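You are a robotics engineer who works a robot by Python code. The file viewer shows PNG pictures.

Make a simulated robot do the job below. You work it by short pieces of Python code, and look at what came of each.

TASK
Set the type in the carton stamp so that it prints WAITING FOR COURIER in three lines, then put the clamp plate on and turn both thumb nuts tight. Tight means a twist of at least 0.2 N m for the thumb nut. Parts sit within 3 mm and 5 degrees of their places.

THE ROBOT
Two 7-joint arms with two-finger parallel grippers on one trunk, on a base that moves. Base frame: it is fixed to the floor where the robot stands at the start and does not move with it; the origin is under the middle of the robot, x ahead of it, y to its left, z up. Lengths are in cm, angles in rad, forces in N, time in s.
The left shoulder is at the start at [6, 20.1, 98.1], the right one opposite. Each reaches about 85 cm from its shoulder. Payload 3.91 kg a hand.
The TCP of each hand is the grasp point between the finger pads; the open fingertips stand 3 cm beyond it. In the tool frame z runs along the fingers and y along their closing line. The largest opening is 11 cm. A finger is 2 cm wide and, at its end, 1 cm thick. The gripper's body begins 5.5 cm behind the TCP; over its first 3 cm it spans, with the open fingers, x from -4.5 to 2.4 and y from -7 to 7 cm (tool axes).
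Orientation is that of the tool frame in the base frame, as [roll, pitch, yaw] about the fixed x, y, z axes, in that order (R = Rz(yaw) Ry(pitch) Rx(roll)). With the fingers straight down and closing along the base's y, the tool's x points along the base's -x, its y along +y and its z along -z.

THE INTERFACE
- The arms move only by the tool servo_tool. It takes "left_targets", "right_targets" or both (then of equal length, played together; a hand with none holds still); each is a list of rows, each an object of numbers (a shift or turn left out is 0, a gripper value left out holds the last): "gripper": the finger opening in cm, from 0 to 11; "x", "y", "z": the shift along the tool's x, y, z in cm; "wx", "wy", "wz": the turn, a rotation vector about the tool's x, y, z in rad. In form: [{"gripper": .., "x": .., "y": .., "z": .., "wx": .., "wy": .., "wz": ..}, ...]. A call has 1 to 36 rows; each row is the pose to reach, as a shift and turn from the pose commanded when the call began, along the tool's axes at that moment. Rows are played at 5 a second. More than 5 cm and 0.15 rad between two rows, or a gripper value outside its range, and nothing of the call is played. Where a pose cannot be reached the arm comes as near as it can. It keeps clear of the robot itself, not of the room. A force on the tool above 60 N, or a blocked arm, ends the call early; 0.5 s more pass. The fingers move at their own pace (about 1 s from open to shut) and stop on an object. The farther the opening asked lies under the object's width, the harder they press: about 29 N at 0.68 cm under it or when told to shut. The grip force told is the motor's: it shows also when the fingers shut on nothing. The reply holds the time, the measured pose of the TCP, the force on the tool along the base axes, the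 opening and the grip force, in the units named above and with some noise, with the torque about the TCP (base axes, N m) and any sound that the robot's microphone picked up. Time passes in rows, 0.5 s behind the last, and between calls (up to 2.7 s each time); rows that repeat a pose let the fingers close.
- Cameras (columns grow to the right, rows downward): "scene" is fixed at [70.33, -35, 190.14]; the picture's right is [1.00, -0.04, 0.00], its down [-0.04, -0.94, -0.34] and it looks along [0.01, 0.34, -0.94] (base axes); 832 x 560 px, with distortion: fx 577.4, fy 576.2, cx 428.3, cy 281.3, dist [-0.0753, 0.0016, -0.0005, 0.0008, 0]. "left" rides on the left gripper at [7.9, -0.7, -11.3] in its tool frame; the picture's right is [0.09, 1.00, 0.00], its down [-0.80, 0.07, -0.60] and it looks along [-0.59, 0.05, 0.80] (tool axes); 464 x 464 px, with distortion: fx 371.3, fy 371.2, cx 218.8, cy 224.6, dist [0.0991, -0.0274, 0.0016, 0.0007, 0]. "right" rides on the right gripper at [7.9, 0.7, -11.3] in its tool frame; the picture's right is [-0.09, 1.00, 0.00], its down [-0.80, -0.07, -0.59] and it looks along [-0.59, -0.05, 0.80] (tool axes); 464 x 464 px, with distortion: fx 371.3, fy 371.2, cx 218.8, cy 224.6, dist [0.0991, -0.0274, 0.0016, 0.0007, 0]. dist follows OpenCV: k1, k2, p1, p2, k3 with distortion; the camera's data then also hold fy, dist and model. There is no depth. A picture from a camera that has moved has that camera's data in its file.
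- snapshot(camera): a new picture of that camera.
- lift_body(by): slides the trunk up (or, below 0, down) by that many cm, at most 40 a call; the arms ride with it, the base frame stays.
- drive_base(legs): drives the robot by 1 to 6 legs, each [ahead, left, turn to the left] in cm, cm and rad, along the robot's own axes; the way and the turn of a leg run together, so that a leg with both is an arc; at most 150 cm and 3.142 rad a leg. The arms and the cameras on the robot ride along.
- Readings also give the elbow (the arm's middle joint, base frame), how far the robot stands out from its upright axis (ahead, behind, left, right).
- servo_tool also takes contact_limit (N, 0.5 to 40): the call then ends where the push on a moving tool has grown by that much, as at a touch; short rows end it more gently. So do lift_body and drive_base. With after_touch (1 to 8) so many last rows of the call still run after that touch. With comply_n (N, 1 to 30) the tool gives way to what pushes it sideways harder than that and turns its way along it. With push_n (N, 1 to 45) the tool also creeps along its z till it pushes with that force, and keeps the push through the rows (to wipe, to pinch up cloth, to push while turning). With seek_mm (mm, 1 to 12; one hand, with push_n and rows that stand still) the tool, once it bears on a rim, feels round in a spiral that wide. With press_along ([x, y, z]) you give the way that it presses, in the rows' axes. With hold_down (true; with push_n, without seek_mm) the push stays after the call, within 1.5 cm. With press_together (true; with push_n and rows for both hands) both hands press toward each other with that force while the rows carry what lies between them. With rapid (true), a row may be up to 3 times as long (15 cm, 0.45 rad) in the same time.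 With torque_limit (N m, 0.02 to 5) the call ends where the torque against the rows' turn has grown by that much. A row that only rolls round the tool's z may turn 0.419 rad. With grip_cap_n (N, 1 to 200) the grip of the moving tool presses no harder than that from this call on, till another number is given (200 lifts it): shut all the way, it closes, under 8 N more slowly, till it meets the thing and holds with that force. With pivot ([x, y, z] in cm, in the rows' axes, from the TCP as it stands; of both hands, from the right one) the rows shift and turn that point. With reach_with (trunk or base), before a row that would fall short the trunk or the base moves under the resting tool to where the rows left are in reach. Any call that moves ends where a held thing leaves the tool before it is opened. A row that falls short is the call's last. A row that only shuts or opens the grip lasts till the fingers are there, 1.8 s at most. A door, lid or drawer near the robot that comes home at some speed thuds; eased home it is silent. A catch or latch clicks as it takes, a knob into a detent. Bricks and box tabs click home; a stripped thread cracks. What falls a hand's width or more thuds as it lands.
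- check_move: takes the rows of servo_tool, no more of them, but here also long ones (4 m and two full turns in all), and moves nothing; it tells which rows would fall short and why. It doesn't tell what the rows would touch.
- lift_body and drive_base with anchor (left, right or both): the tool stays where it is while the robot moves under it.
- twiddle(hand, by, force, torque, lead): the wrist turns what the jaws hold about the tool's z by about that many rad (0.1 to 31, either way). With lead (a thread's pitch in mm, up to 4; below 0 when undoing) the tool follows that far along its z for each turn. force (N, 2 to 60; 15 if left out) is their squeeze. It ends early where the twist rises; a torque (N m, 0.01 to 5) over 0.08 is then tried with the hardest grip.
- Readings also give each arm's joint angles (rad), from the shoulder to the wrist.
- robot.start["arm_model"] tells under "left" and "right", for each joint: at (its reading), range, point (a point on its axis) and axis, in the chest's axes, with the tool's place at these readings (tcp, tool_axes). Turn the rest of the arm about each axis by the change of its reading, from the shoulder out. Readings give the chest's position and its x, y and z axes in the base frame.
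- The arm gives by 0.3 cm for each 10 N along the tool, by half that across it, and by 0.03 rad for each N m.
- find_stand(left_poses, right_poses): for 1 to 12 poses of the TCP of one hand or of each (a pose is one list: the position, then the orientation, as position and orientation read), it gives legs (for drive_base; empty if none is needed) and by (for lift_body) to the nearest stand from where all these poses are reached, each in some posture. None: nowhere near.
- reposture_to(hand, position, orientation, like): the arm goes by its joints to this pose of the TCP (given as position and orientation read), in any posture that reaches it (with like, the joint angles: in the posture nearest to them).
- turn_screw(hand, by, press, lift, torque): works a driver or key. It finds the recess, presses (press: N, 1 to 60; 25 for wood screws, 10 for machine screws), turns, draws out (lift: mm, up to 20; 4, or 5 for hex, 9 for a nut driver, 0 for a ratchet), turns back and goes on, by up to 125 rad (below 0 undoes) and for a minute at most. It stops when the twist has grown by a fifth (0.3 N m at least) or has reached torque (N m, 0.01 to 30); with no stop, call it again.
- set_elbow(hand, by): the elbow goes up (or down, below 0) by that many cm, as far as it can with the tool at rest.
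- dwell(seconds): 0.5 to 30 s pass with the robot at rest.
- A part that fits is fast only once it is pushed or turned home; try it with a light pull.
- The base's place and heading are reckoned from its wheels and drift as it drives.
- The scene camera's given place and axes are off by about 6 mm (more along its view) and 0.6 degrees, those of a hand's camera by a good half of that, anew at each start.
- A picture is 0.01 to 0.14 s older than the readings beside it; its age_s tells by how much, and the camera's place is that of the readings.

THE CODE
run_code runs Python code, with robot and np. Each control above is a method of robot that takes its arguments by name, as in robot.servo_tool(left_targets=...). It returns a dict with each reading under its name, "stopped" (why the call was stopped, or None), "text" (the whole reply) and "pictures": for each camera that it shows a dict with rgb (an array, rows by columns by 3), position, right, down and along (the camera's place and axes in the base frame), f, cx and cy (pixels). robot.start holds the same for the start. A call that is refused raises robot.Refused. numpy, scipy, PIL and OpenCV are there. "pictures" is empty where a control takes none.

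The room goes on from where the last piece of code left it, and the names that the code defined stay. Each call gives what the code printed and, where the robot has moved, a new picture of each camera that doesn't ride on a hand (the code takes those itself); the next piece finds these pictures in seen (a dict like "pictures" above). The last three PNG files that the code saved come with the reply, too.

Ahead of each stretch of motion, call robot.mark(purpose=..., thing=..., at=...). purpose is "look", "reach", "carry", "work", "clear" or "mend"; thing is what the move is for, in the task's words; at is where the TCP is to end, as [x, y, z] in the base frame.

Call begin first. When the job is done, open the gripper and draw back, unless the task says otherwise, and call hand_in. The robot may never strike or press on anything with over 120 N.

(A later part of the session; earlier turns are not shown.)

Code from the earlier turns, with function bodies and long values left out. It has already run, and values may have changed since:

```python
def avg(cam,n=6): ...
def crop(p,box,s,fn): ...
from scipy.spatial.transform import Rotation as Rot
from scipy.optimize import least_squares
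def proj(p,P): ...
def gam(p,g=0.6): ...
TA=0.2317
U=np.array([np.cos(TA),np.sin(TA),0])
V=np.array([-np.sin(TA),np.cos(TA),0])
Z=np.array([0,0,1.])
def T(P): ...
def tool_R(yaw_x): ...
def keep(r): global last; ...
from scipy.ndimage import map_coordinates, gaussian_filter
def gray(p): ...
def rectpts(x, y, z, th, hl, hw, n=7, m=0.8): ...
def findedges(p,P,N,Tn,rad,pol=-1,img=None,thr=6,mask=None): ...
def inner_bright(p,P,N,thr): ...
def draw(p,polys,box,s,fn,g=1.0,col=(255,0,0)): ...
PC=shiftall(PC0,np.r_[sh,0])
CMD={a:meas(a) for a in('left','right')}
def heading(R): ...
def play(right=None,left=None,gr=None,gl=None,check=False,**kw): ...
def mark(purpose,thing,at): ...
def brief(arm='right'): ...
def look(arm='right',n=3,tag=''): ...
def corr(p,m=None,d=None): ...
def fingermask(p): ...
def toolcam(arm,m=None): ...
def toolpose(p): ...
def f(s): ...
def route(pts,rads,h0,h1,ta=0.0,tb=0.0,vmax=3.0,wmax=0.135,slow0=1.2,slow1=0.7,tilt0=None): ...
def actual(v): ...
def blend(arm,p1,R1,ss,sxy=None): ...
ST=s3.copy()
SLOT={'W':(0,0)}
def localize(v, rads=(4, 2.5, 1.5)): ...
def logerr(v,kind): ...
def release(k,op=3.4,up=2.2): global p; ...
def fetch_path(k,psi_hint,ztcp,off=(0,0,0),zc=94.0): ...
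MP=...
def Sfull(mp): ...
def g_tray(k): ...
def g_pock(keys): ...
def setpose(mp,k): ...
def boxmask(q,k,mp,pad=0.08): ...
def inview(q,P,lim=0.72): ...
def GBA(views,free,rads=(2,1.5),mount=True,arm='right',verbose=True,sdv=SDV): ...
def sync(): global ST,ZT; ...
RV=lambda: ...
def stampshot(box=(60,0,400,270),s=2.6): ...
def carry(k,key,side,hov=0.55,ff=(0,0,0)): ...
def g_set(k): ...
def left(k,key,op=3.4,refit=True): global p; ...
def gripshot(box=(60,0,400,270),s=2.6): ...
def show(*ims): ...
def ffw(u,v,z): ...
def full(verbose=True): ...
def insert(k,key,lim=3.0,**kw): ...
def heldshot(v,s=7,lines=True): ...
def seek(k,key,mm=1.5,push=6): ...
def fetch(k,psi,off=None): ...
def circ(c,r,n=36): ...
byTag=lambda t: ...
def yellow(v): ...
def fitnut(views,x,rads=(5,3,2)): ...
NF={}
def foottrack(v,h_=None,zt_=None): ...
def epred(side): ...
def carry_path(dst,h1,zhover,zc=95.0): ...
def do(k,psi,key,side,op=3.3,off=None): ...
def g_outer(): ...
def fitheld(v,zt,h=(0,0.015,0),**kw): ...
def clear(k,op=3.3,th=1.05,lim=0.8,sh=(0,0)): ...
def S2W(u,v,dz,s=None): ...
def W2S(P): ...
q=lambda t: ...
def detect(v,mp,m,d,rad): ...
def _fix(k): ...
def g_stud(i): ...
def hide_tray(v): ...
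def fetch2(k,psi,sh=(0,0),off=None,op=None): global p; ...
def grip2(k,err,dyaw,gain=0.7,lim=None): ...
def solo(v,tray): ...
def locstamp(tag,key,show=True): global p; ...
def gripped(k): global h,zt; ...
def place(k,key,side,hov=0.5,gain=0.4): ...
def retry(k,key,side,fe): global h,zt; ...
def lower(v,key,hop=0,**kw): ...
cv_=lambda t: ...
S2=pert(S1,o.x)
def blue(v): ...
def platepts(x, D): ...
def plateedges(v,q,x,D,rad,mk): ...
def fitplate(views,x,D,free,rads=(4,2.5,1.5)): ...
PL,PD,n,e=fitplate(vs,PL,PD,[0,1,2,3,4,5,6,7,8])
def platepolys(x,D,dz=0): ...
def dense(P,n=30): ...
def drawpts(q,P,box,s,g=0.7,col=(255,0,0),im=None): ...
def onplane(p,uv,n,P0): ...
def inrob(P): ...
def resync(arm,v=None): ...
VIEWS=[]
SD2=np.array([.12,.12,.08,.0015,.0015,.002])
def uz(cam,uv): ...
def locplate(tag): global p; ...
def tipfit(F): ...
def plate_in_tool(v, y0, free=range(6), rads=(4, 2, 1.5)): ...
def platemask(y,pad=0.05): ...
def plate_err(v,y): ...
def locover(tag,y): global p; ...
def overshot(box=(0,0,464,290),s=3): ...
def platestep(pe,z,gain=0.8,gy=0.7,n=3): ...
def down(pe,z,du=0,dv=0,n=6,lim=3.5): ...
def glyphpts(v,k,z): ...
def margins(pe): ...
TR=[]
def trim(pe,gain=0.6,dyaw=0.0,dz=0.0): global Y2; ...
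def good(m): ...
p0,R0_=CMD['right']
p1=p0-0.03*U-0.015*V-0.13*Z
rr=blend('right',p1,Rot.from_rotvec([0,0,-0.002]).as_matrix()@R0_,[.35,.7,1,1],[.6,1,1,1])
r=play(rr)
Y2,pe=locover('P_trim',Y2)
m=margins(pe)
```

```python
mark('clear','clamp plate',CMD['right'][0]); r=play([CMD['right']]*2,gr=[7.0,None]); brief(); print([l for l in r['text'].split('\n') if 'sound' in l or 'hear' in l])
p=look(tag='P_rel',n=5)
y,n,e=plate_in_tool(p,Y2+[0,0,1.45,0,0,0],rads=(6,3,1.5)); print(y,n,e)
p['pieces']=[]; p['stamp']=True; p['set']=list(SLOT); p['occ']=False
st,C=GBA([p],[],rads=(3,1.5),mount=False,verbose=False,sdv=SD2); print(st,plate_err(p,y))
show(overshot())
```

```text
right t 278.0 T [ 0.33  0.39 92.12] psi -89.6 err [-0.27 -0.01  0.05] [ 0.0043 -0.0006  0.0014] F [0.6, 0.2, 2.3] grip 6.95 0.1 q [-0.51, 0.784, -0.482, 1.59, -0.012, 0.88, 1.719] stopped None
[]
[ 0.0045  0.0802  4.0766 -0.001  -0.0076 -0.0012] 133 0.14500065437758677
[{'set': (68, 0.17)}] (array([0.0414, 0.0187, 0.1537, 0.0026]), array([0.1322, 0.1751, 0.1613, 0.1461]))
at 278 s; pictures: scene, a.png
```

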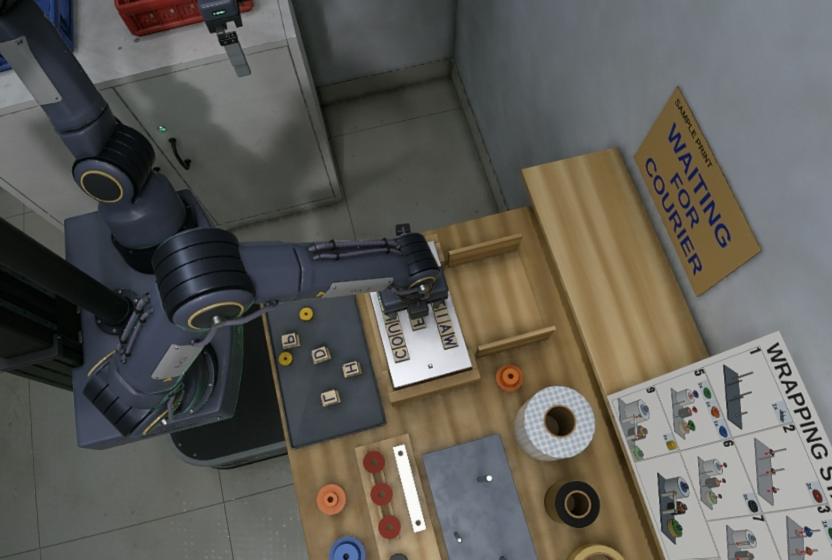

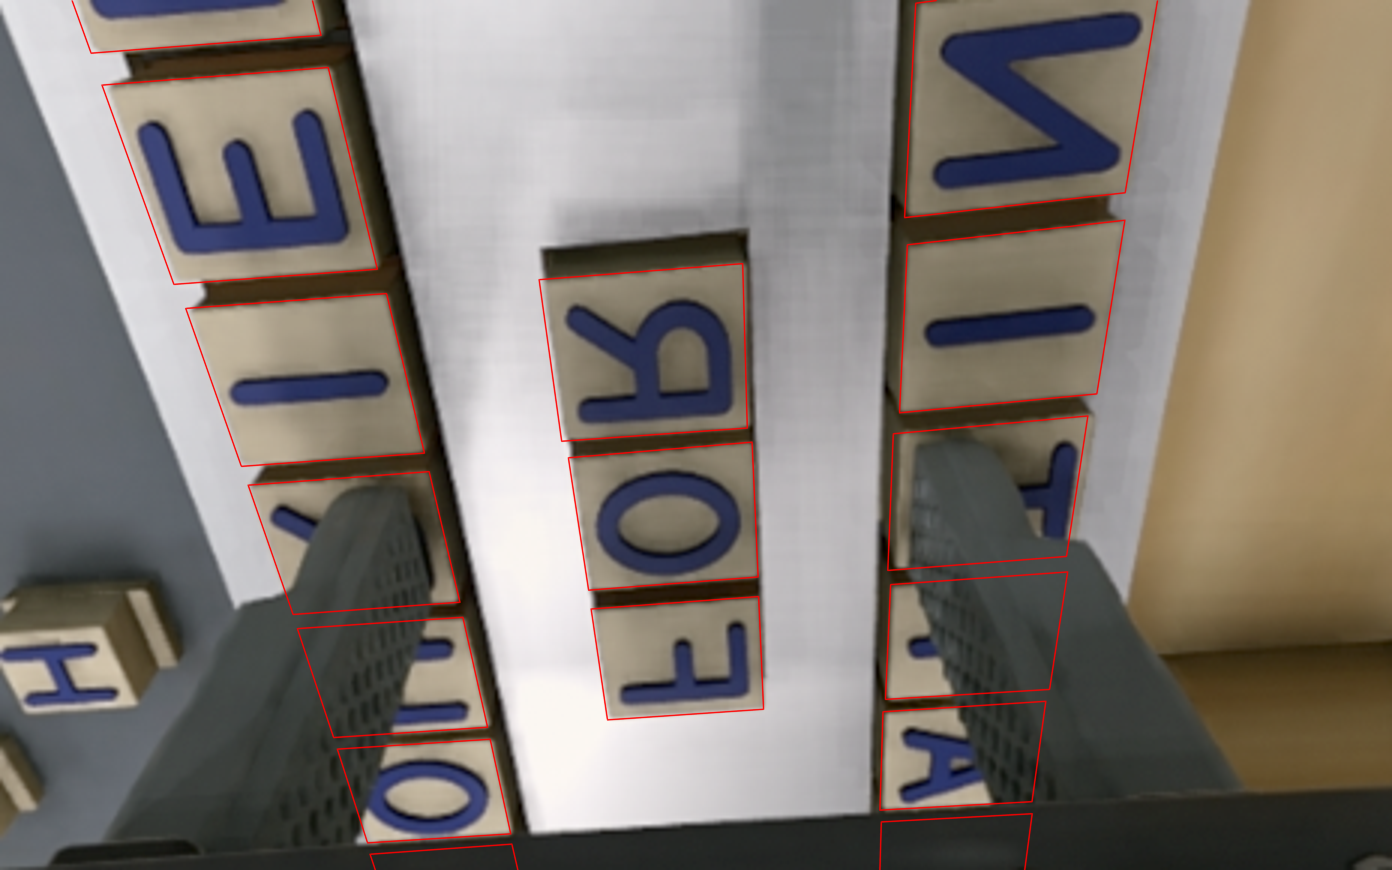

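```python
import inspect
p0,R0=CMD['right']
p1=p0+np.array([0,0,6.0])
mark('clear','clamp plate',p1)
ps=[(p0+np.array([0,0,z]),R0) for z in (0.6,1.8,3.4,4.8,5.7,6.0)]
r=play(ps); brief()
v=look(tag='plateup')
from PIL import Image
Image.fromarray(v['rgb'].astype(np.uint8)).resize((1160,1160),Image.LANCZOS).save('a.png')
print(PD)
```

```text
right t 279.7 T [ 0.36  0.4  98.05] psi -89.6 err [-0.24  0.01 -0.02] [0.0037 0.0015 0.0014] F [-0.8, -0.6, -0.3] grip 6.96 0.0 q [-0.569, 0.688, -0.504, 1.539, -0.033, 1.035, 1.74] stopped None
[ 7.2117 12.7875  1.3963  8.6424  3.7082  0.36  ]
at 280 s; pictures: scene, a.png
```

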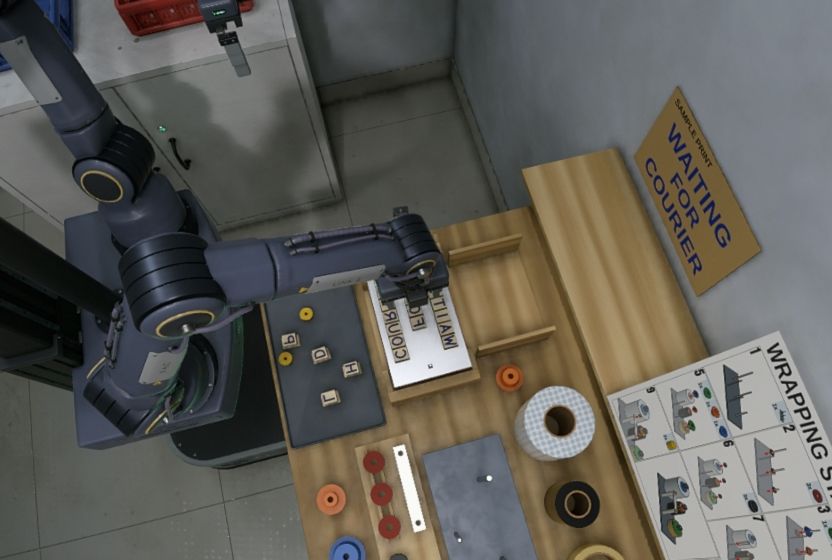

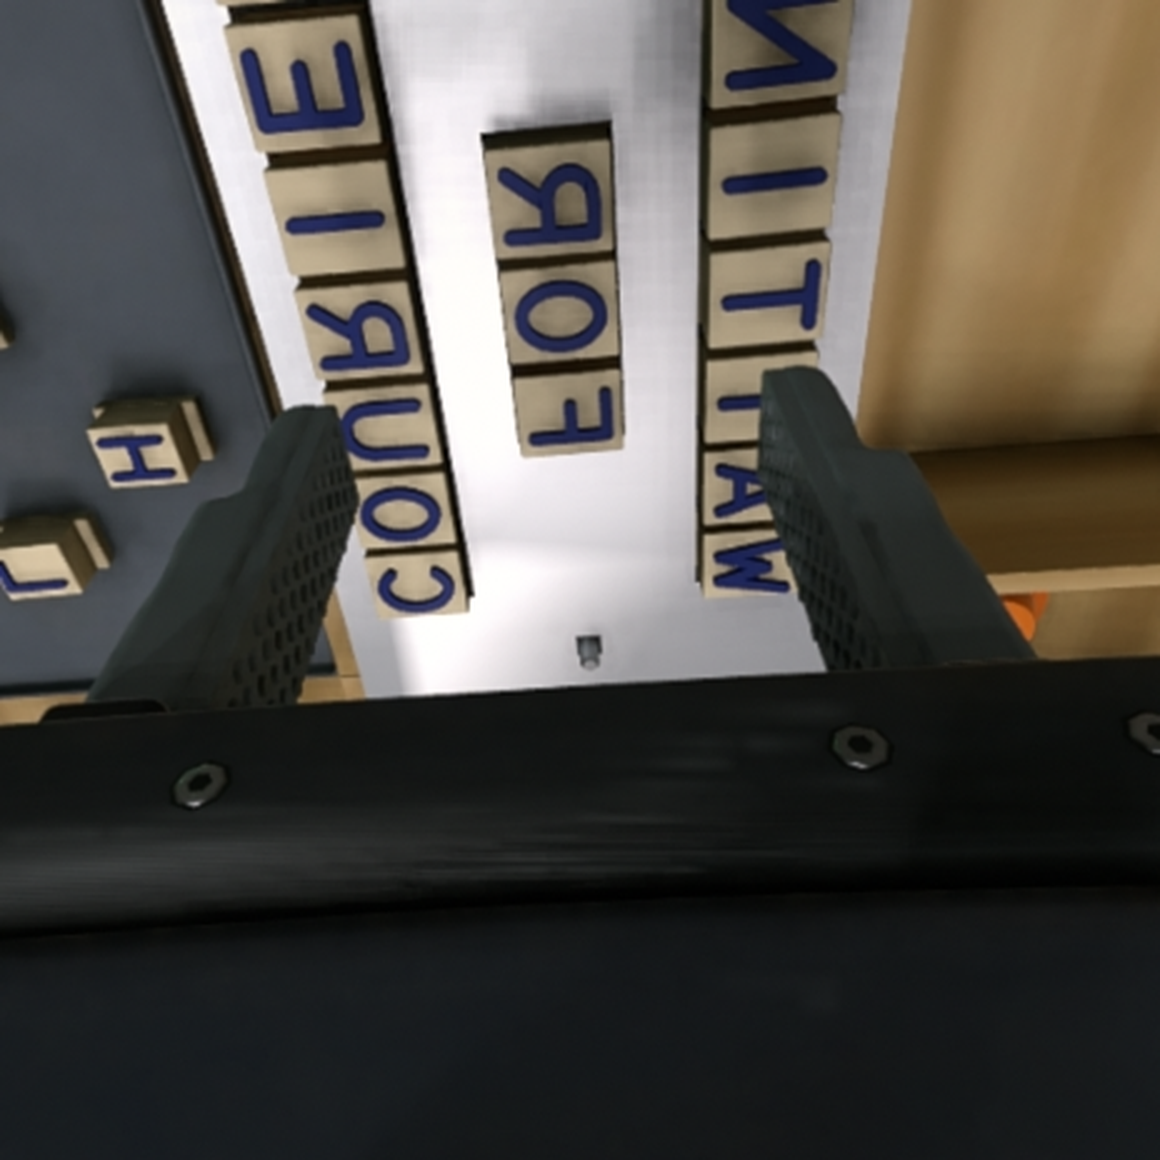

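```python
p=v=VIEWS[-1]
def localize_tops(v,pieces=('H','L'),rads=(5,3,2,1.5),stud=True,d0=None,sd=np.array([.15,.15,.15,.006,.006,.006])):
    d=np.zeros(6) if d0 is None else np.array(d0,float); mk=fingermask(v)|v.get('occ',False)
    Ps=[]
    for k in SLOT:
        x=setpose(MP,k); Ps.append(rectpts(x[0],x[1],x[2],x[3],1.3,1.1))
    P,N,Tn=[np.vstack(a) for a in zip(*Ps)]
    for rad in rads:
        q=corr(v,None,d); vis=inview(q,P)
        Pv,Nv,Tv=P[vis],N[vis],Tn[vis]
        # only edges that face the camera (top against its own dark side)
        dv=q['position']-Pv; face=(dv*Nv).sum(1)/np.linalg.norm(dv,axis=1)
        e,n,ok,w=findedges(q,Pv,Nv,Tv,rad,pol=-1,thr=15,mask=mk); ok&=face>0.1
        o=least_squares(lambda d:np.r_[((proj(corr(v,None,d),Pv[ok])-e[ok])*n[ok]).sum(1)+MP['bias'][0],d/sd*0.5],d,loss='cauchy',f_scale=0.5); d=o.x
    v['d']=d; return d,ok.sum(),np.median(np.abs(o.fun[:-6]))
print(SD2)
print(VIEWS[-2]['d'],VIEWS[-3]['d'])
```

```text
[0.12   0.12   0.08   0.0015 0.0015 0.002 ]
[ 0.0112  0.0914 -0.0049  0.0007 -0.0001 -0.0003] [-0.0159  0.0866  0.0047  0.0008 -0.0001  0.0003]
at 280 s; pictures: none, as the robot has not moved
```

```python
def warm(v):
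    rgb=v['rgb'].astype(float); return rgb[...,0]-rgb[...,2]
def loc_tops(v,rads=(5,3,2,1.5),d0=None,sd=np.array([.15,.15,.15,.003,.003,.003])):
    d=np.zeros(6) if d0 is None else np.array(d0,float); mk=fingermask(v)|v.get('occ',False)
    Ps=[rectpts(*setpose(MP,k),1.3,1.1) for k in SLOT]
    P,N,Tn=[np.vstack(a) for a in zip(*Ps)]
    for rad in rads:
        q=corr(v,None,d); vis=inview(q,P); Pv,Nv,Tv=P[vis],N[vis],Tn[vis]
        e,n,ok,w=findedges(q,Pv,Nv,Tv,rad,pol=-1,thr=20,mask=mk); ok&=inner_bright(q,Pv,Nv,60)
        # outside must be dark (own side or neighbour's side)
        a=e+1.8*n; ok&=map_coordinates(gray(v),[a[:,1],a[:,0]],order=1)<80
        o=least_squares(lambda d:np.r_[((proj(corr(v,None,d),Pv[ok])-e[ok])*n[ok]).sum(1)+MP['bias'][0],d/sd*0.5],d,loss='cauchy',f_scale=0.5); d=o.x
    v['d']=d; return d,ok.sum(),np.median(np.abs(o.fun[:-6])),Pv[ok]
d,nn,md,Pk=loc_tops(v,d0=[0,0.08,0,0.0007,0,0]); print(d.round(4),nn,md)
q=corr(v,None,v['d'])
x0=np.r_[S2W(0,0,0.4),ST[3]]
def fitplate2(v,x0,rads=(4,2.5,1.5),sel=None):
    q=corr(v,None,v['d']); x=x0.copy(); mk=fingermask(v)
    for rad in rads:
        P,N,Tn=platepts(x,PD); L=W2S(P); 
        e,n,ok=plateedges(v,q,x,PD,rad,mk)
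        outer=(np.abs(L[:,0])>7)|(np.abs(L[:,1])>12.5); hole=(np.abs(L[:,1])>10.3)&(np.abs(L[:,1])<11.3)&(np.abs(L[:,0])<0.5)
        dv=q['position']-P; face=-(dv*N).sum(1)/np.linalg.norm(dv,axis=1)
        ok&=outer|(face>0.12)
        if sel=='outer': ok&=outer
        if sel=='inner': ok&=~outer
        o=least_squares(lambda y:np.r_[((proj(q,platepts(y,PD)[0][ok])-e[ok])*n[ok]).sum(1),(y-x0)*0.5],x,loss='cauchy',f_scale=0.4); x=o.x
    return x,ok.sum(),np.median(np.abs(o.fun)),P[ok]
for sel in (None,'outer','inner'):
    x,n_,m_,Pp=fitplate2(v,x0,sel=sel); print(sel,W2S(x[:3]).round(3),round(x[3]-ST[3],4),n_,round(m_,2))
im=draw(q,platepolys(x0,PD)[:0],(60,0,400,290),4,None,0.8)
im=drawpts(q,platepts(x0,PD)[0],(60,0,400,290),4,im=im)
im=drawpts(q,Pk,(60,0,400,290),4,im=im,col=(0,255,0))
show(im)
```

```text
[ 0.0301  0.0458 -0.0241  0.0002  0.0012 -0.0002] 235 0.13535258049472285
None [[-0.     0.02   0.541]] 0.0013 78 0.1
outer [[ 0.005 -0.     0.541]] 0.0021 36 0.06
inner [[-0.021  0.001  0.458]] 0.0012 41 0.06
at 280 s; pictures: a.png
```

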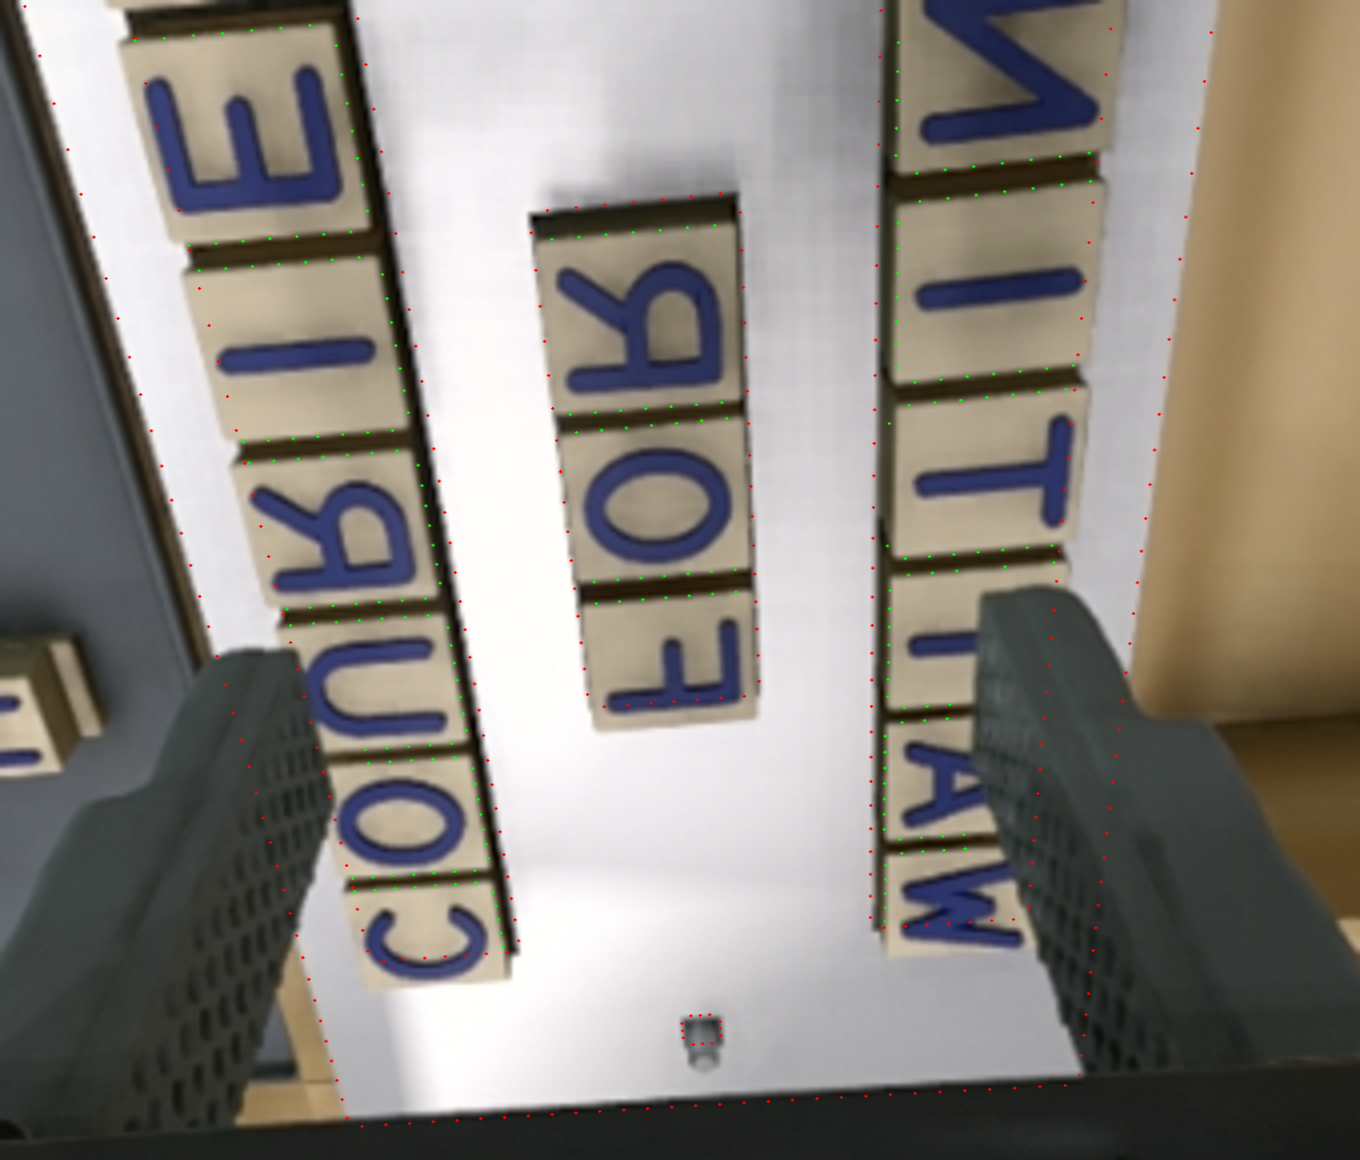

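```python
s=avg('scene',4)
crop(s,(240,230,520,450),5,'a.png')
print(NF); print(proj(S2,[NF['n1'][:3],NF['n2'][:3]]))
print({k:last[k] for k in last if k not in('pictures','text')})
```

```text
{'n1': array([ 44.5226, -10.8706,  81.4465,   1.3413,   0.28  ]), 'n2': array([48.266 , -1.9356, 81.42  ,  1.2846,  0.3277])}
[[285.0302 358.0464]
 [306.2126 313.5138]]
{'stopped': None, 'clock': 279.7, 'left_position': [43.96, 29.88, 123.98], 'left_orientation': [-3.142, -0.001, -2.908], 'left_force': [-0.5, 0.6, -0.1], 'left_torque': [-0.02, 0.0, 0.01], 'left_grip_width': 11.01, 'left_finger_force': 0.2, 'left_joint angles': [-0.278, -0.07, 0.017, 1.503, -0.342, 1.801, 0.232], 'left_elbow': [13.43, 29.89, 137.26], 'right_position': [69.72, -3.91, 98.05], 'right_orientation': [-3.141, -0.004, 1.809], 'right_force': [-0.8, -0.6, -0.3], 'right_torque': [0.01, -0.02, 0.0], 'right_grip_width': 6.96, 'right_finger_force': 0.0, 'right_joint angles': [-0.569, 0.688, -0.504, 1.539, -0.033, 1.035, 1.74], 'right_elbow': [44.87, -14.91, 134.5], "right joints allow a turn about the tool's z of": [2.094, -5.411], 'trunk travel left (down, up)': [-50.5, 8.5], 'robot x, y, heading': [17.54, -2.64, 0.234], 'stands out': [56.3, 28.7, 39.3, 29.7], 'chest position': [17.39, -2.57, 106.03], 'chest axes': [[0.9727, 0.2319, -0.0016], [-0.2319, 0.9727, -0.0005], [0.0014, 0.0008, 1.0]]}
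at 280 s; pictures: a.png
```

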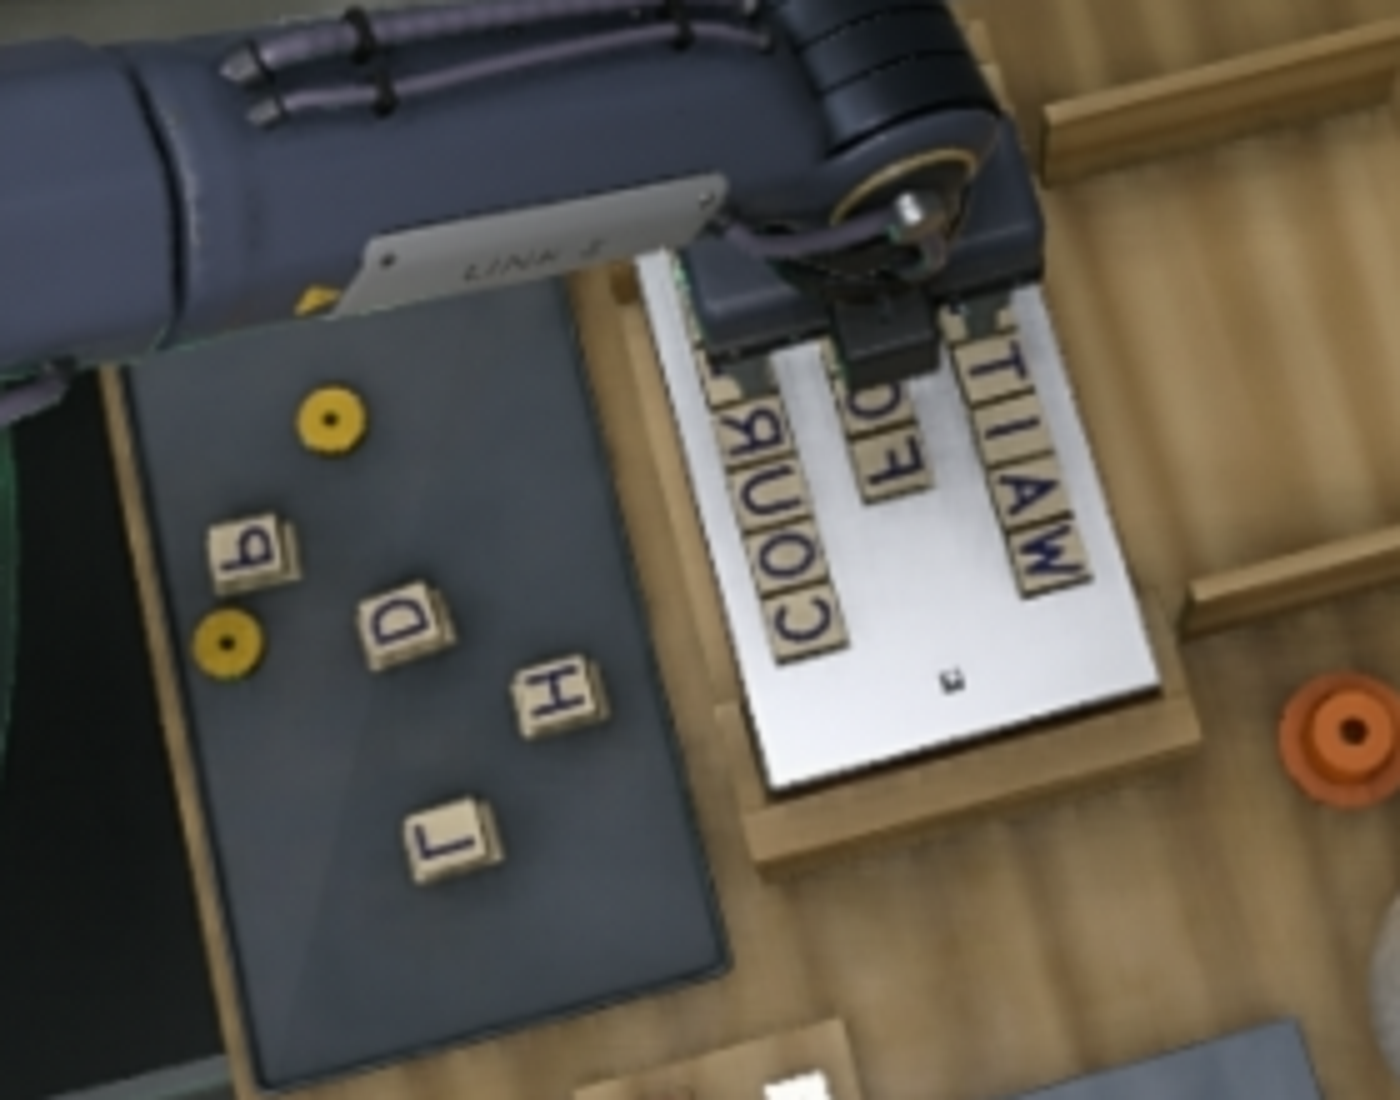

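```python
H=lambda psi: TA+np.pi+np.radians(psi)
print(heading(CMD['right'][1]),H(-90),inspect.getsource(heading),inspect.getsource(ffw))
def chk(poses):
    r=play(poses,check=True); print(r['text'] if isinstance(r,dict) else r)
n2=NF['n2'][:3]; n1=NF['n1'][:3]
for nm,c,psi in (('n2',n2,-90),('n2',n2,0),('n1',n1,-120),('n1',n1,60)):
    print(nm,psi); chk([(np.r_[c[:2],92],tool_R(H(psi))),(np.r_[c[:2],83.7],tool_R(H(psi)))])
for k in 'PDHL': print(k,T(np.r_[PC[k][:2],0])[0].round(2),np.degrees(PC[k][-1]-TA).round(1),PC[k])
```

```text
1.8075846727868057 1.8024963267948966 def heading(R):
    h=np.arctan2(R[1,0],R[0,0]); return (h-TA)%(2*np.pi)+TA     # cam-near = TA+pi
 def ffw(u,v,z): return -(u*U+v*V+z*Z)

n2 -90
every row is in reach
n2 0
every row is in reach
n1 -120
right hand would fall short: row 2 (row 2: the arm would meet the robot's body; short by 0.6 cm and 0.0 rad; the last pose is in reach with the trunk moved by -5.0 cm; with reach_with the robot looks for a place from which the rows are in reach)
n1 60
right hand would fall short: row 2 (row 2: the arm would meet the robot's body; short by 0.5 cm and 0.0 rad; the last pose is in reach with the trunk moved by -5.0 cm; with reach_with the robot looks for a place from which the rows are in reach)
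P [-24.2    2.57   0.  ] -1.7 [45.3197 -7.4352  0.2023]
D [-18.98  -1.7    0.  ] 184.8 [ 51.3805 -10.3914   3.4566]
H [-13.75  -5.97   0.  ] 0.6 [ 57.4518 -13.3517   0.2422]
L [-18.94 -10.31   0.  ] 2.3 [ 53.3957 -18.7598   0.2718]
at 280 s; pictures: scene
```

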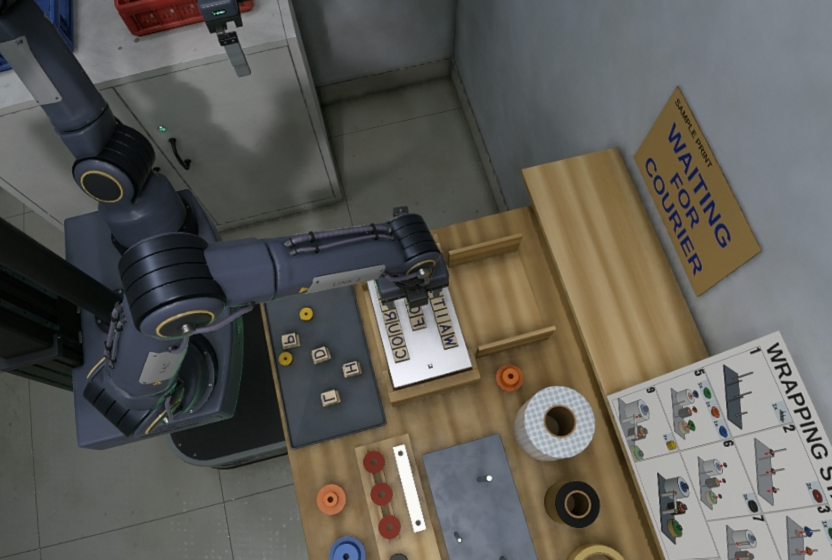

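```python
p0,R0=CMD['right']
hov=np.r_[n2[:2],86.4]+ffw(-0.15,-0.08,0)
ps=route([p0,np.r_[hov[:2],95.0],hov],[(9,6.5)],heading(R0),H(0),ta=0,tb=2.5)
gr=list(np.interp(np.arange(len(ps)),[0,len(ps)*0.6],[6.95,4.2]))
print(len(ps)); chk(ps)
mark('reach','thumb nut',np.r_[n2[:2],83.7])
r=play(ps,gr=gr); brief()
p=v=look(tag='n2_hov'); p['pieces']=['P','D']
x,n_,m_=fitnut([dict(p,d=np.zeros(6))],NF['n2']); print(x,n_,m_)
Image.fromarray(v['rgb'].astype(np.uint8)).resize((1160,1160),Image.LANCZOS).save('a.png')
```

```text
15
every row is in reach
right t 283.1 T [-20.08   7.42  86.48] psi -0.2 err [-0.18  0.05  0.08] [-0.0022  0.0026 -0.0031] F [0.3, -0.3, 0.3] grip 4.19 0.1 q [-0.677, 0.672, -0.206, 2.262, -0.436, 0.429, 0.927] stopped None
[42.9954 -2.5757 92.8015  0.394   0.1015] 56 0.09132608332583936
at 283 s; pictures: scene, a.png
```

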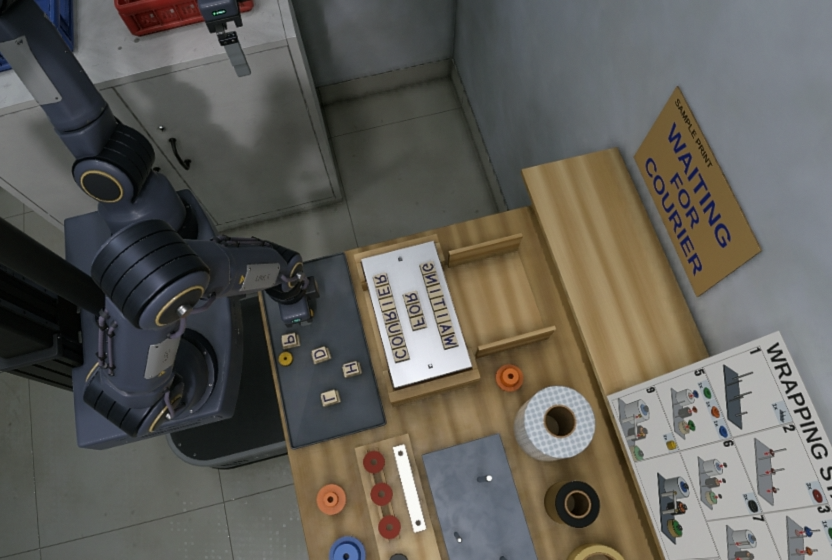

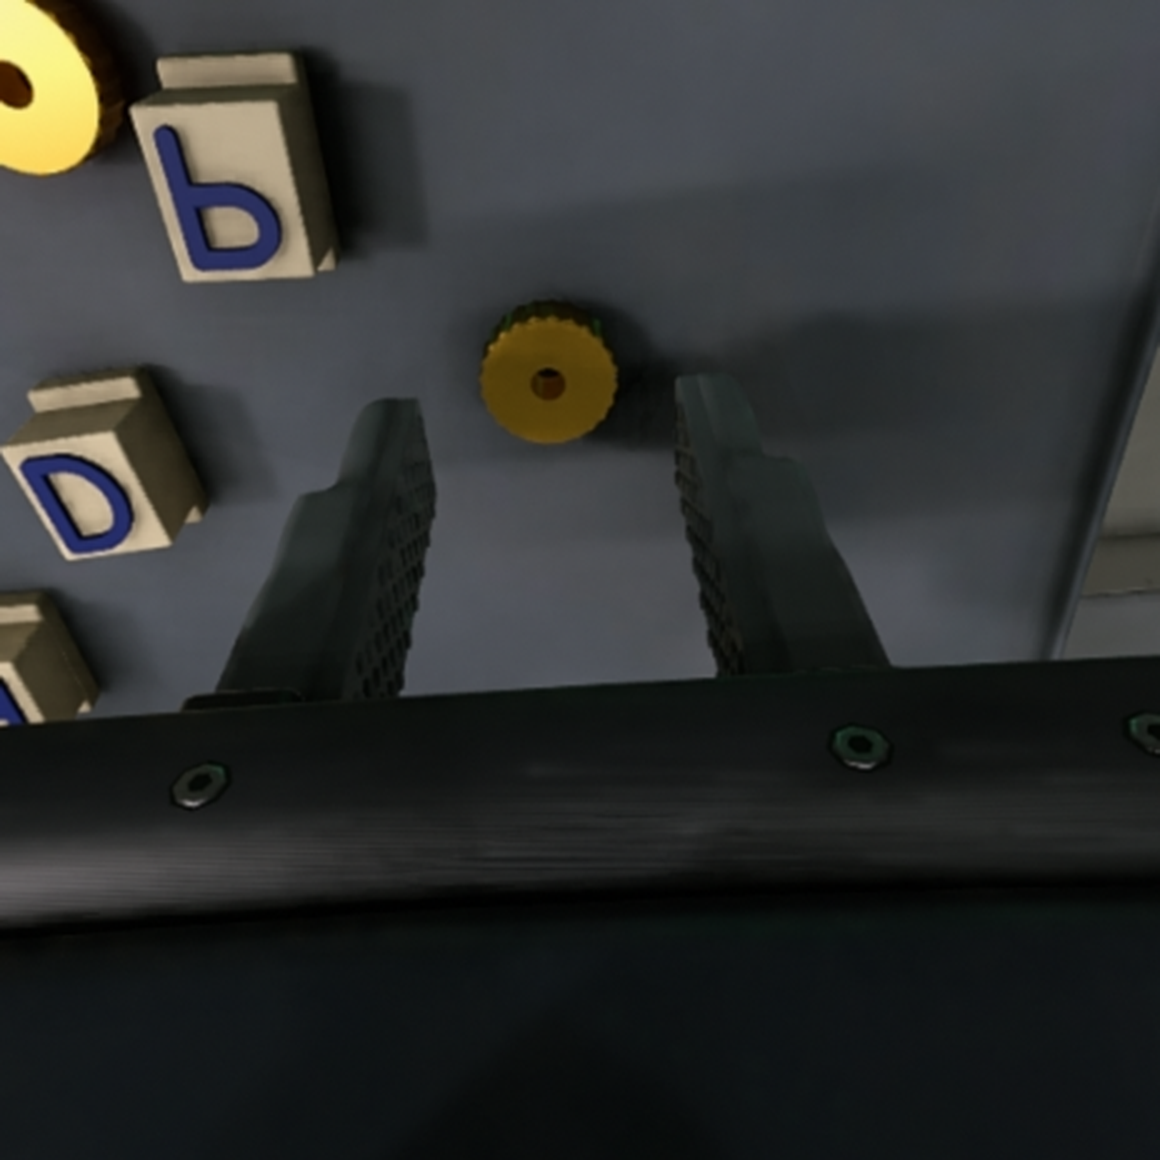

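```python
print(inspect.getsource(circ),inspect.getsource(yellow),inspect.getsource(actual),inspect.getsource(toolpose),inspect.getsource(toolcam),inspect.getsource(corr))
GBA([p],[],rads=(4,2.5,1.5),mount=False,verbose=True,sdv=SD2)
q=corr(p,None,p['d'])
def fitnut1(v,q,c,R=1.3,r=0.325,zfree=False,rads=(5,3,2),up=Z):
    c=np.array(c,float); mk=fingermask(v) if v.get('usemask',True) else None; z0=c[2]
    for rad in rads:
        P,N,Tn=circ(c,R); e1,n1_,ok1,w=findedges(q,P,N,Tn,rad,img=yellow(v),thr=6,mask=mk); ok1&=inview(q,P)
        P,N,Tn=circ(c,r); e2,n2_,ok2,w=findedges(q,P,N,Tn,min(rad,3),pol=1,thr=5,mask=mk); ok2&=inview(q,P)
        def f(x):
            cc=np.r_[x[:2],z0]
            return np.r_[((proj(q,circ(cc,x[2])[0])-e1)*n1_).sum(1)[ok1],((proj(q,circ(cc,x[3])[0])-e2)*n2_).sum(1)[ok2]]
        o=least_squares(f,np.r_[c[:2],R,r],loss='cauchy',f_scale=0.5); c[:2]=o.x[:2]; R,r=o.x[2:]
    return c,R,r,ok1.sum(),ok2.sum(),np.median(np.abs(o.fun))
c,R,r_,a,b,m=fitnut1(p,q,NF['n2'][:3]); print(c,R,r_,a,b,m)
pa,Ra=actual(p); print('tool',pa,T(pa), 'nut in tool',Ra.T@(c-pa), 'cmd',CMD['right'][0], 'nut-tool',T(c)-T(pa))
print(Rot.from_matrix(Ra@CMD['right'][1].T).as_rotvec())
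box=(170,100,270,200)
im=drawpts(q,np.vstack([circ(c,R)[0],circ(c,r_)[0],circ(c-[0,0,0.9],R)[0]]),box,10,g=0.6); show(im)
```

```text
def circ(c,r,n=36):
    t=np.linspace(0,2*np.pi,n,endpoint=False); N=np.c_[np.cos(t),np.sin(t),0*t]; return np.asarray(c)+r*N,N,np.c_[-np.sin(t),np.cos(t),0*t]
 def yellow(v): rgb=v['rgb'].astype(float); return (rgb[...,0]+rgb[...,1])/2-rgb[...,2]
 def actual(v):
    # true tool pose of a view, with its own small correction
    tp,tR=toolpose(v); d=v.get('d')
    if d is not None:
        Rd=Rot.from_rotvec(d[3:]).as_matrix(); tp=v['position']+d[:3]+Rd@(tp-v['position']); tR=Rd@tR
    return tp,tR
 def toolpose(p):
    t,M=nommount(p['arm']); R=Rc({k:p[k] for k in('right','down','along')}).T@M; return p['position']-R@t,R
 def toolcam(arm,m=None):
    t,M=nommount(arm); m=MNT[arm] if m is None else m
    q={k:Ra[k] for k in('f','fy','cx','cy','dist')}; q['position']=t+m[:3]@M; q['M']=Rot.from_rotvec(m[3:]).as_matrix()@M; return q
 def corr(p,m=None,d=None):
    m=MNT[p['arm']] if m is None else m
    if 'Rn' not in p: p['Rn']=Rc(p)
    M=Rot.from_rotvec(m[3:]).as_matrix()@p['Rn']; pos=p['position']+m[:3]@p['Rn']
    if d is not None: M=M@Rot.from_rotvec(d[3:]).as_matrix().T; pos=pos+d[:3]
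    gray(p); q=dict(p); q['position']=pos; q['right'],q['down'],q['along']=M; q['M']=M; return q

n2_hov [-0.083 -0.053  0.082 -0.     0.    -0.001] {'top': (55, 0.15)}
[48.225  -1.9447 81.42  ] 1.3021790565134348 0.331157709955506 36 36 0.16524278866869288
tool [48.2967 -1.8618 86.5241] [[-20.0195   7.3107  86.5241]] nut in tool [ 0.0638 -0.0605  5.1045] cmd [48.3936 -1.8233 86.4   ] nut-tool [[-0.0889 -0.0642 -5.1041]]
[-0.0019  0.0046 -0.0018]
at 283 s; pictures: a.png
```

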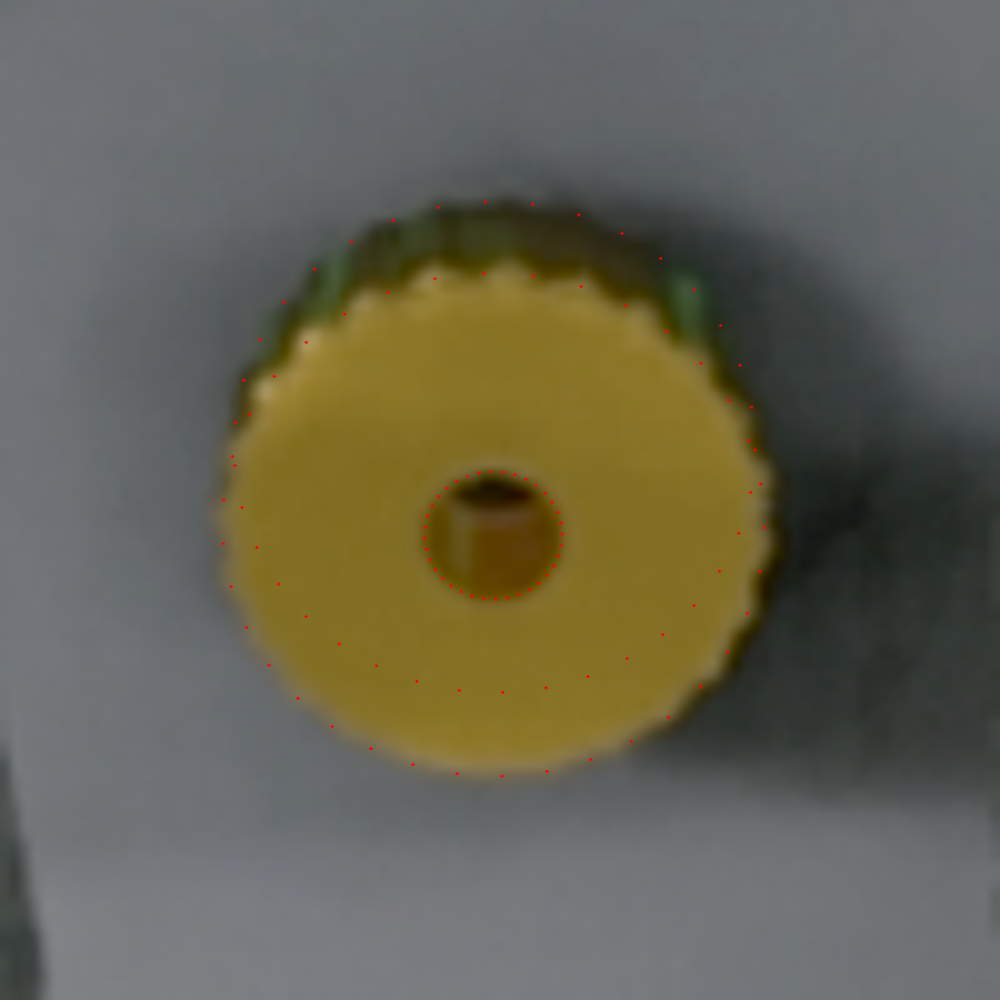

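```python
NF['n2'][:3]=c
pc,Rcm=CMD['right']
tgt=pc+np.r_[(c-pa)[:2],83.72-pa[2]]
Rt=Rot.from_rotvec(-0.7*Rot.from_matrix(Ra@tool_R(heading(Ra)).T).as_rotvec()).as_matrix()@Rcm
ps=blend('right',tgt,Rt,[0.25,0.55,0.8,0.95,1,1],sxy=[0.5,0.9,1,1,1,1])
mark('reach','thumb nut',tgt)
r=play(ps,gr=[4.2,4.0,3.8,3.6,3.5,3.5],contact_limit=6,grip_cap_n=200); brief()
p=look(tag='n2_low'); p['pieces']=['P','D']; p['d']=VIEWS[-2]['d'].copy(); GBA([p],[],rads=(4,2.5,1.5),mount=False,verbose=True,sdv=SD2)
q=corr(p,None,p['d']); c2,R,r_,a,b,m=fitnut1(p,q,c); pa,Ra=actual(p); print(c2,R,r_,a,b,m,'in tool',Ra.T@(c2-pa),pa)
if r['stopped'] is None and abs((Ra.T@(c2-pa))[0])<0.2 and 83.58<pa[2]<83.9:
    r=play([CMD['right']],gr=[1.8]); brief()
    p=look(tag='n2_grip')
Image.fromarray(p['rgb'].astype(np.uint8)).resize((1160,1160),Image.LANCZOS).save('a.png')
```

```text
right t 284.8 T [-20.24   7.24  83.48] psi 0.3 err [-0.22 -0.07 -0.12] [0.0041 0.0004 0.0049] F [-1.2, -0.1, -0.4] grip 3.58 0.0 q [-0.684, 0.778, -0.244, 2.267, -0.464, 0.304, 0.948] stopped None
Traceback (most recent call last):
  File "code54", line 16, in detect
    G=_det(v,mp,m,d,rad); out=[]
  File "code35", line 9, in detect
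    q=corr(v,m,d); mk=fingermask(v)|v.get('occ',False); G=[]; rgb=v['rgb'].astype(float)
                      ~~~~~~~~~~^^^
  File "code16", line 15, in fingermask
    g=p['grip']/2; m=np.zeros((464,464),np.uint8); q=toolcam(p['arm'])
                                                     ~~~~~~~^^^^^^^^^^
  File "code16", line 29, in toolcam
    q={k:Ra[k] for k in('f','fy','cx','cy','dist')}; q['position']=t+m[:3]@M; q['M']=Rot.from_rotvec(m[3:]).as_matrix()@M; return q
         ~~^^^
IndexError: only integers, slices (`:`), ellipsis (`...`), numpy.newaxis (`None`) and integer or boolean arrays are valid indices
at 285 s; pictures: scene
```

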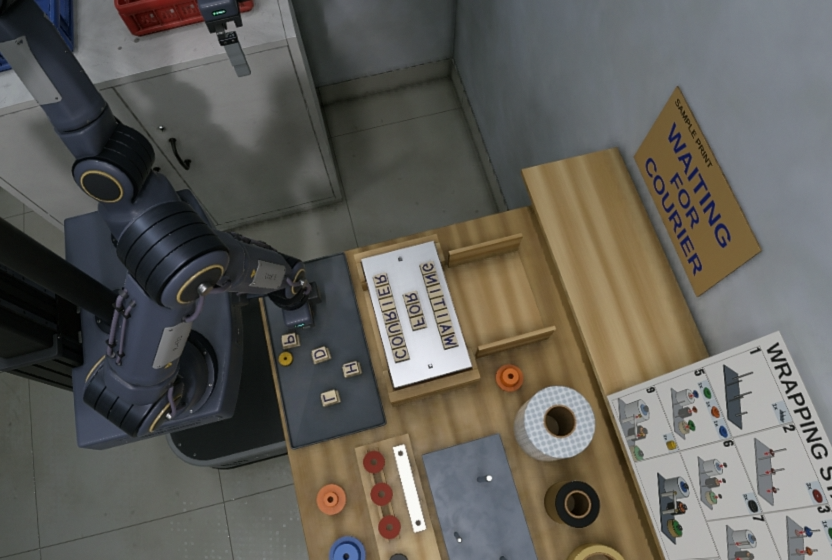

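```python
Ra={k:p[k] for k in('f','fy','cx','cy','dist')}
import types
used=set()
def names(co):
    s=set(co.co_names)
    for k in co.co_consts:
        if isinstance(k,types.CodeType): s|=names(k)
    return s
G_=globals()
for k,f in list(G_.items()):
    if isinstance(f,types.FunctionType) and f.__globals__ is G_:
        for n_ in names(f.__code__):
            if n_ in G_ and not isinstance(G_[n_],(types.FunctionType,types.ModuleType)) and len(n_)<=3: used.add((n_,k))
d_={}
for a_,b_ in used: d_.setdefault(a_,[]).append(b_)
print(d_)
```

```text
{'HW': ['model', 'clear', 'gripshot', 'fitpiece'], 'CMD': ['insert', 'release', 'brief', 'look', 'blend', '_lower', 'resync', 'line', 'carry', 'down', 'settle_cmd', 'play', 'fetch_path', 'grip2', 'seek', 'trim', 'platestep', 'carry_path', 'rows_from'], 'LOG': ['keep', 'seek'], 'HL': ['clear', 'gripshot', 'fitpiece', 'model'], 'ZT': ['hide_tray', 'fetch', '_gr', 'sync', 'BA', 'localize', 'gripshot', 'fetch2'], 'EIN': ['epred', 'retry', 'place'], 'x': ['BA', 'fitnut1', 'fitpiece', 'plate_in_tool', 'loc_tops', 'fitplate', 'fitstamp', 'fitnut', 'tipfit', 'localize_tops', 'fitplate2', 'localize'], 'Ra': ['toolcam'], 'h': ['carry', 'heldshot', '_gr', 'gripped', '_lower', 'locstamp'], 'U': ['logerr', 'setpose', 'T', '_lower', 'foottrack', 'fetch2', 'carry', 'retry', 'down', 'footerr', 'ffw', 'trim', 'W', 'platestep', 'locplate'], 'MP': ['left', 'GBA', 'margins', 'stampshot', 'glyphpts', 'loc_tops', 'overshot', 'full', 'sync', 'localize_tops'], 'SD2': ['locover'], 'MNT': ['full', 'corr', 'toolcam', 'GBA', 'BA'], 'PD': ['fitplate2', 'plate_in_tool', 'locplate'], 'Rot': ['rpy', 'line', 'blend', 'heldpts', 'grip2', 'plate_in_tool', 'trim', 'platemask', 'footerr', 'locplate', 'rows_from', 'plate_err', 'fk', 'meas', 'corr', 'brief', 'toolcam',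 'actual', 'pert', 'platestep', 'logerr', '_lower'], 'TR': ['trim'], 'Z': ['carry', 'down', 'seek', 'trim', 'insert', 'ffw', 'release', 'lower', 'W', 'platestep', 'S2W', '_lower'], 'V': ['T', 'W', 'logerr', '_lower', 'fetch2', 'carry', 'retry', 'down', 'foottrack', 'footerr', 'ffw', 'trim', 'platestep', 'locplate', 'setpose'], 'p': ['locplate', 'locover', 'gripped', 'locstamp', 'release', 'left', 'gripshot', 'fetch2', 'stampshot', 'carry', 'retry', 'place', '_gr', 'overshot', 'insert'], 'Y2': ['trim'], 'PC0': ['resetfrom0'], 'PH': ['heldpts', 'carry', 'insert_target', 'footerr'], 'PHF': ['heldpts'], 'r_': ['_fh', 'loc_tops', 'fitplate', 'carry_path', 'insert', 'setpose', 'plate_err', 'BA', 'localize_tops', 'platepts', 'fitplate2', 'localize', 'fetch2', 'route', 'shiftall', 'Sfull', 'carry', 'resetfrom0', 'settle_cmd', 'fitnut1', 'insert_target', 'fetch_path', 'footerr', 'hide_tray'], 'ST': ['hide_tray', 'stampshot', 'carry', 'glyphpts', 'plate_err', 'W2S', 'sync', 'locplate', 'S2W', '_lower', 'locstamp'], 'PC': ['_gr', 'sync', 'clear', 'BA', 'localize', 'gripshot', 'fetch_path', 'fetch2', 'hide_tray', 'carry', 'resetfrom0'], 'zt': ['_gr', 'gripped', '_lower', 'locstamp', 'heldshot', 'carry'], 'FO': ['fingerres', 'ff'], 'm0': ['ff'], 'NUT': ['clear'], 'TA': ['brief', 'logerr', 'heading', 'H', 'fetch_path'], 'sig': ['res'], 'HB': ['_fh'], 'PF': ['heldpts'], 'PRI': ['GBA'], 'PL': ['locplate'], 'tc': ['onx', 'tipfit'], 'GD': ['fetch2', 'fetch'], 'obs': ['res'], 'C0': ['T', 'W'], 'AM': ['fk'], 'rb': ['inrob']}
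at 285 s; pictures: none, as the robot has not moved
```

```python
GBA([p],[],rads=(4,2.5,1.5),mount=False,verbose=True,sdv=SD2)
q=corr(p,None,p['d']); c2,R_,rr,a,b,m=fitnut1(p,q,c); pa,Rt_=actual(p); print(c2,R_,rr,a,b,m,'in tool',Rt_.T@(c2-pa),pa,Rot.from_matrix(Rt_@tool_R(heading(Rt_)).T).as_rotvec())
Image.fromarray(gam(p,0.7)).crop((0,0,464,300)).resize((1392,900),Image.LANCZOS).save('a.png')
```

```text
n2_low [-0.067  0.016  0.024  0.     0.001  0.001] {'top': (40, 0.17)}
[48.2177 -1.9406 81.42  ] 1.3017892159170246 0.33124421940911586 36 36 0.24206579458881922 in tool [-0.0063 -0.1232  2.1482] [48.18   -1.8306 83.5686] [ 0.0039 -0.0012  0.    ]
at 285 s; pictures: a.png
```

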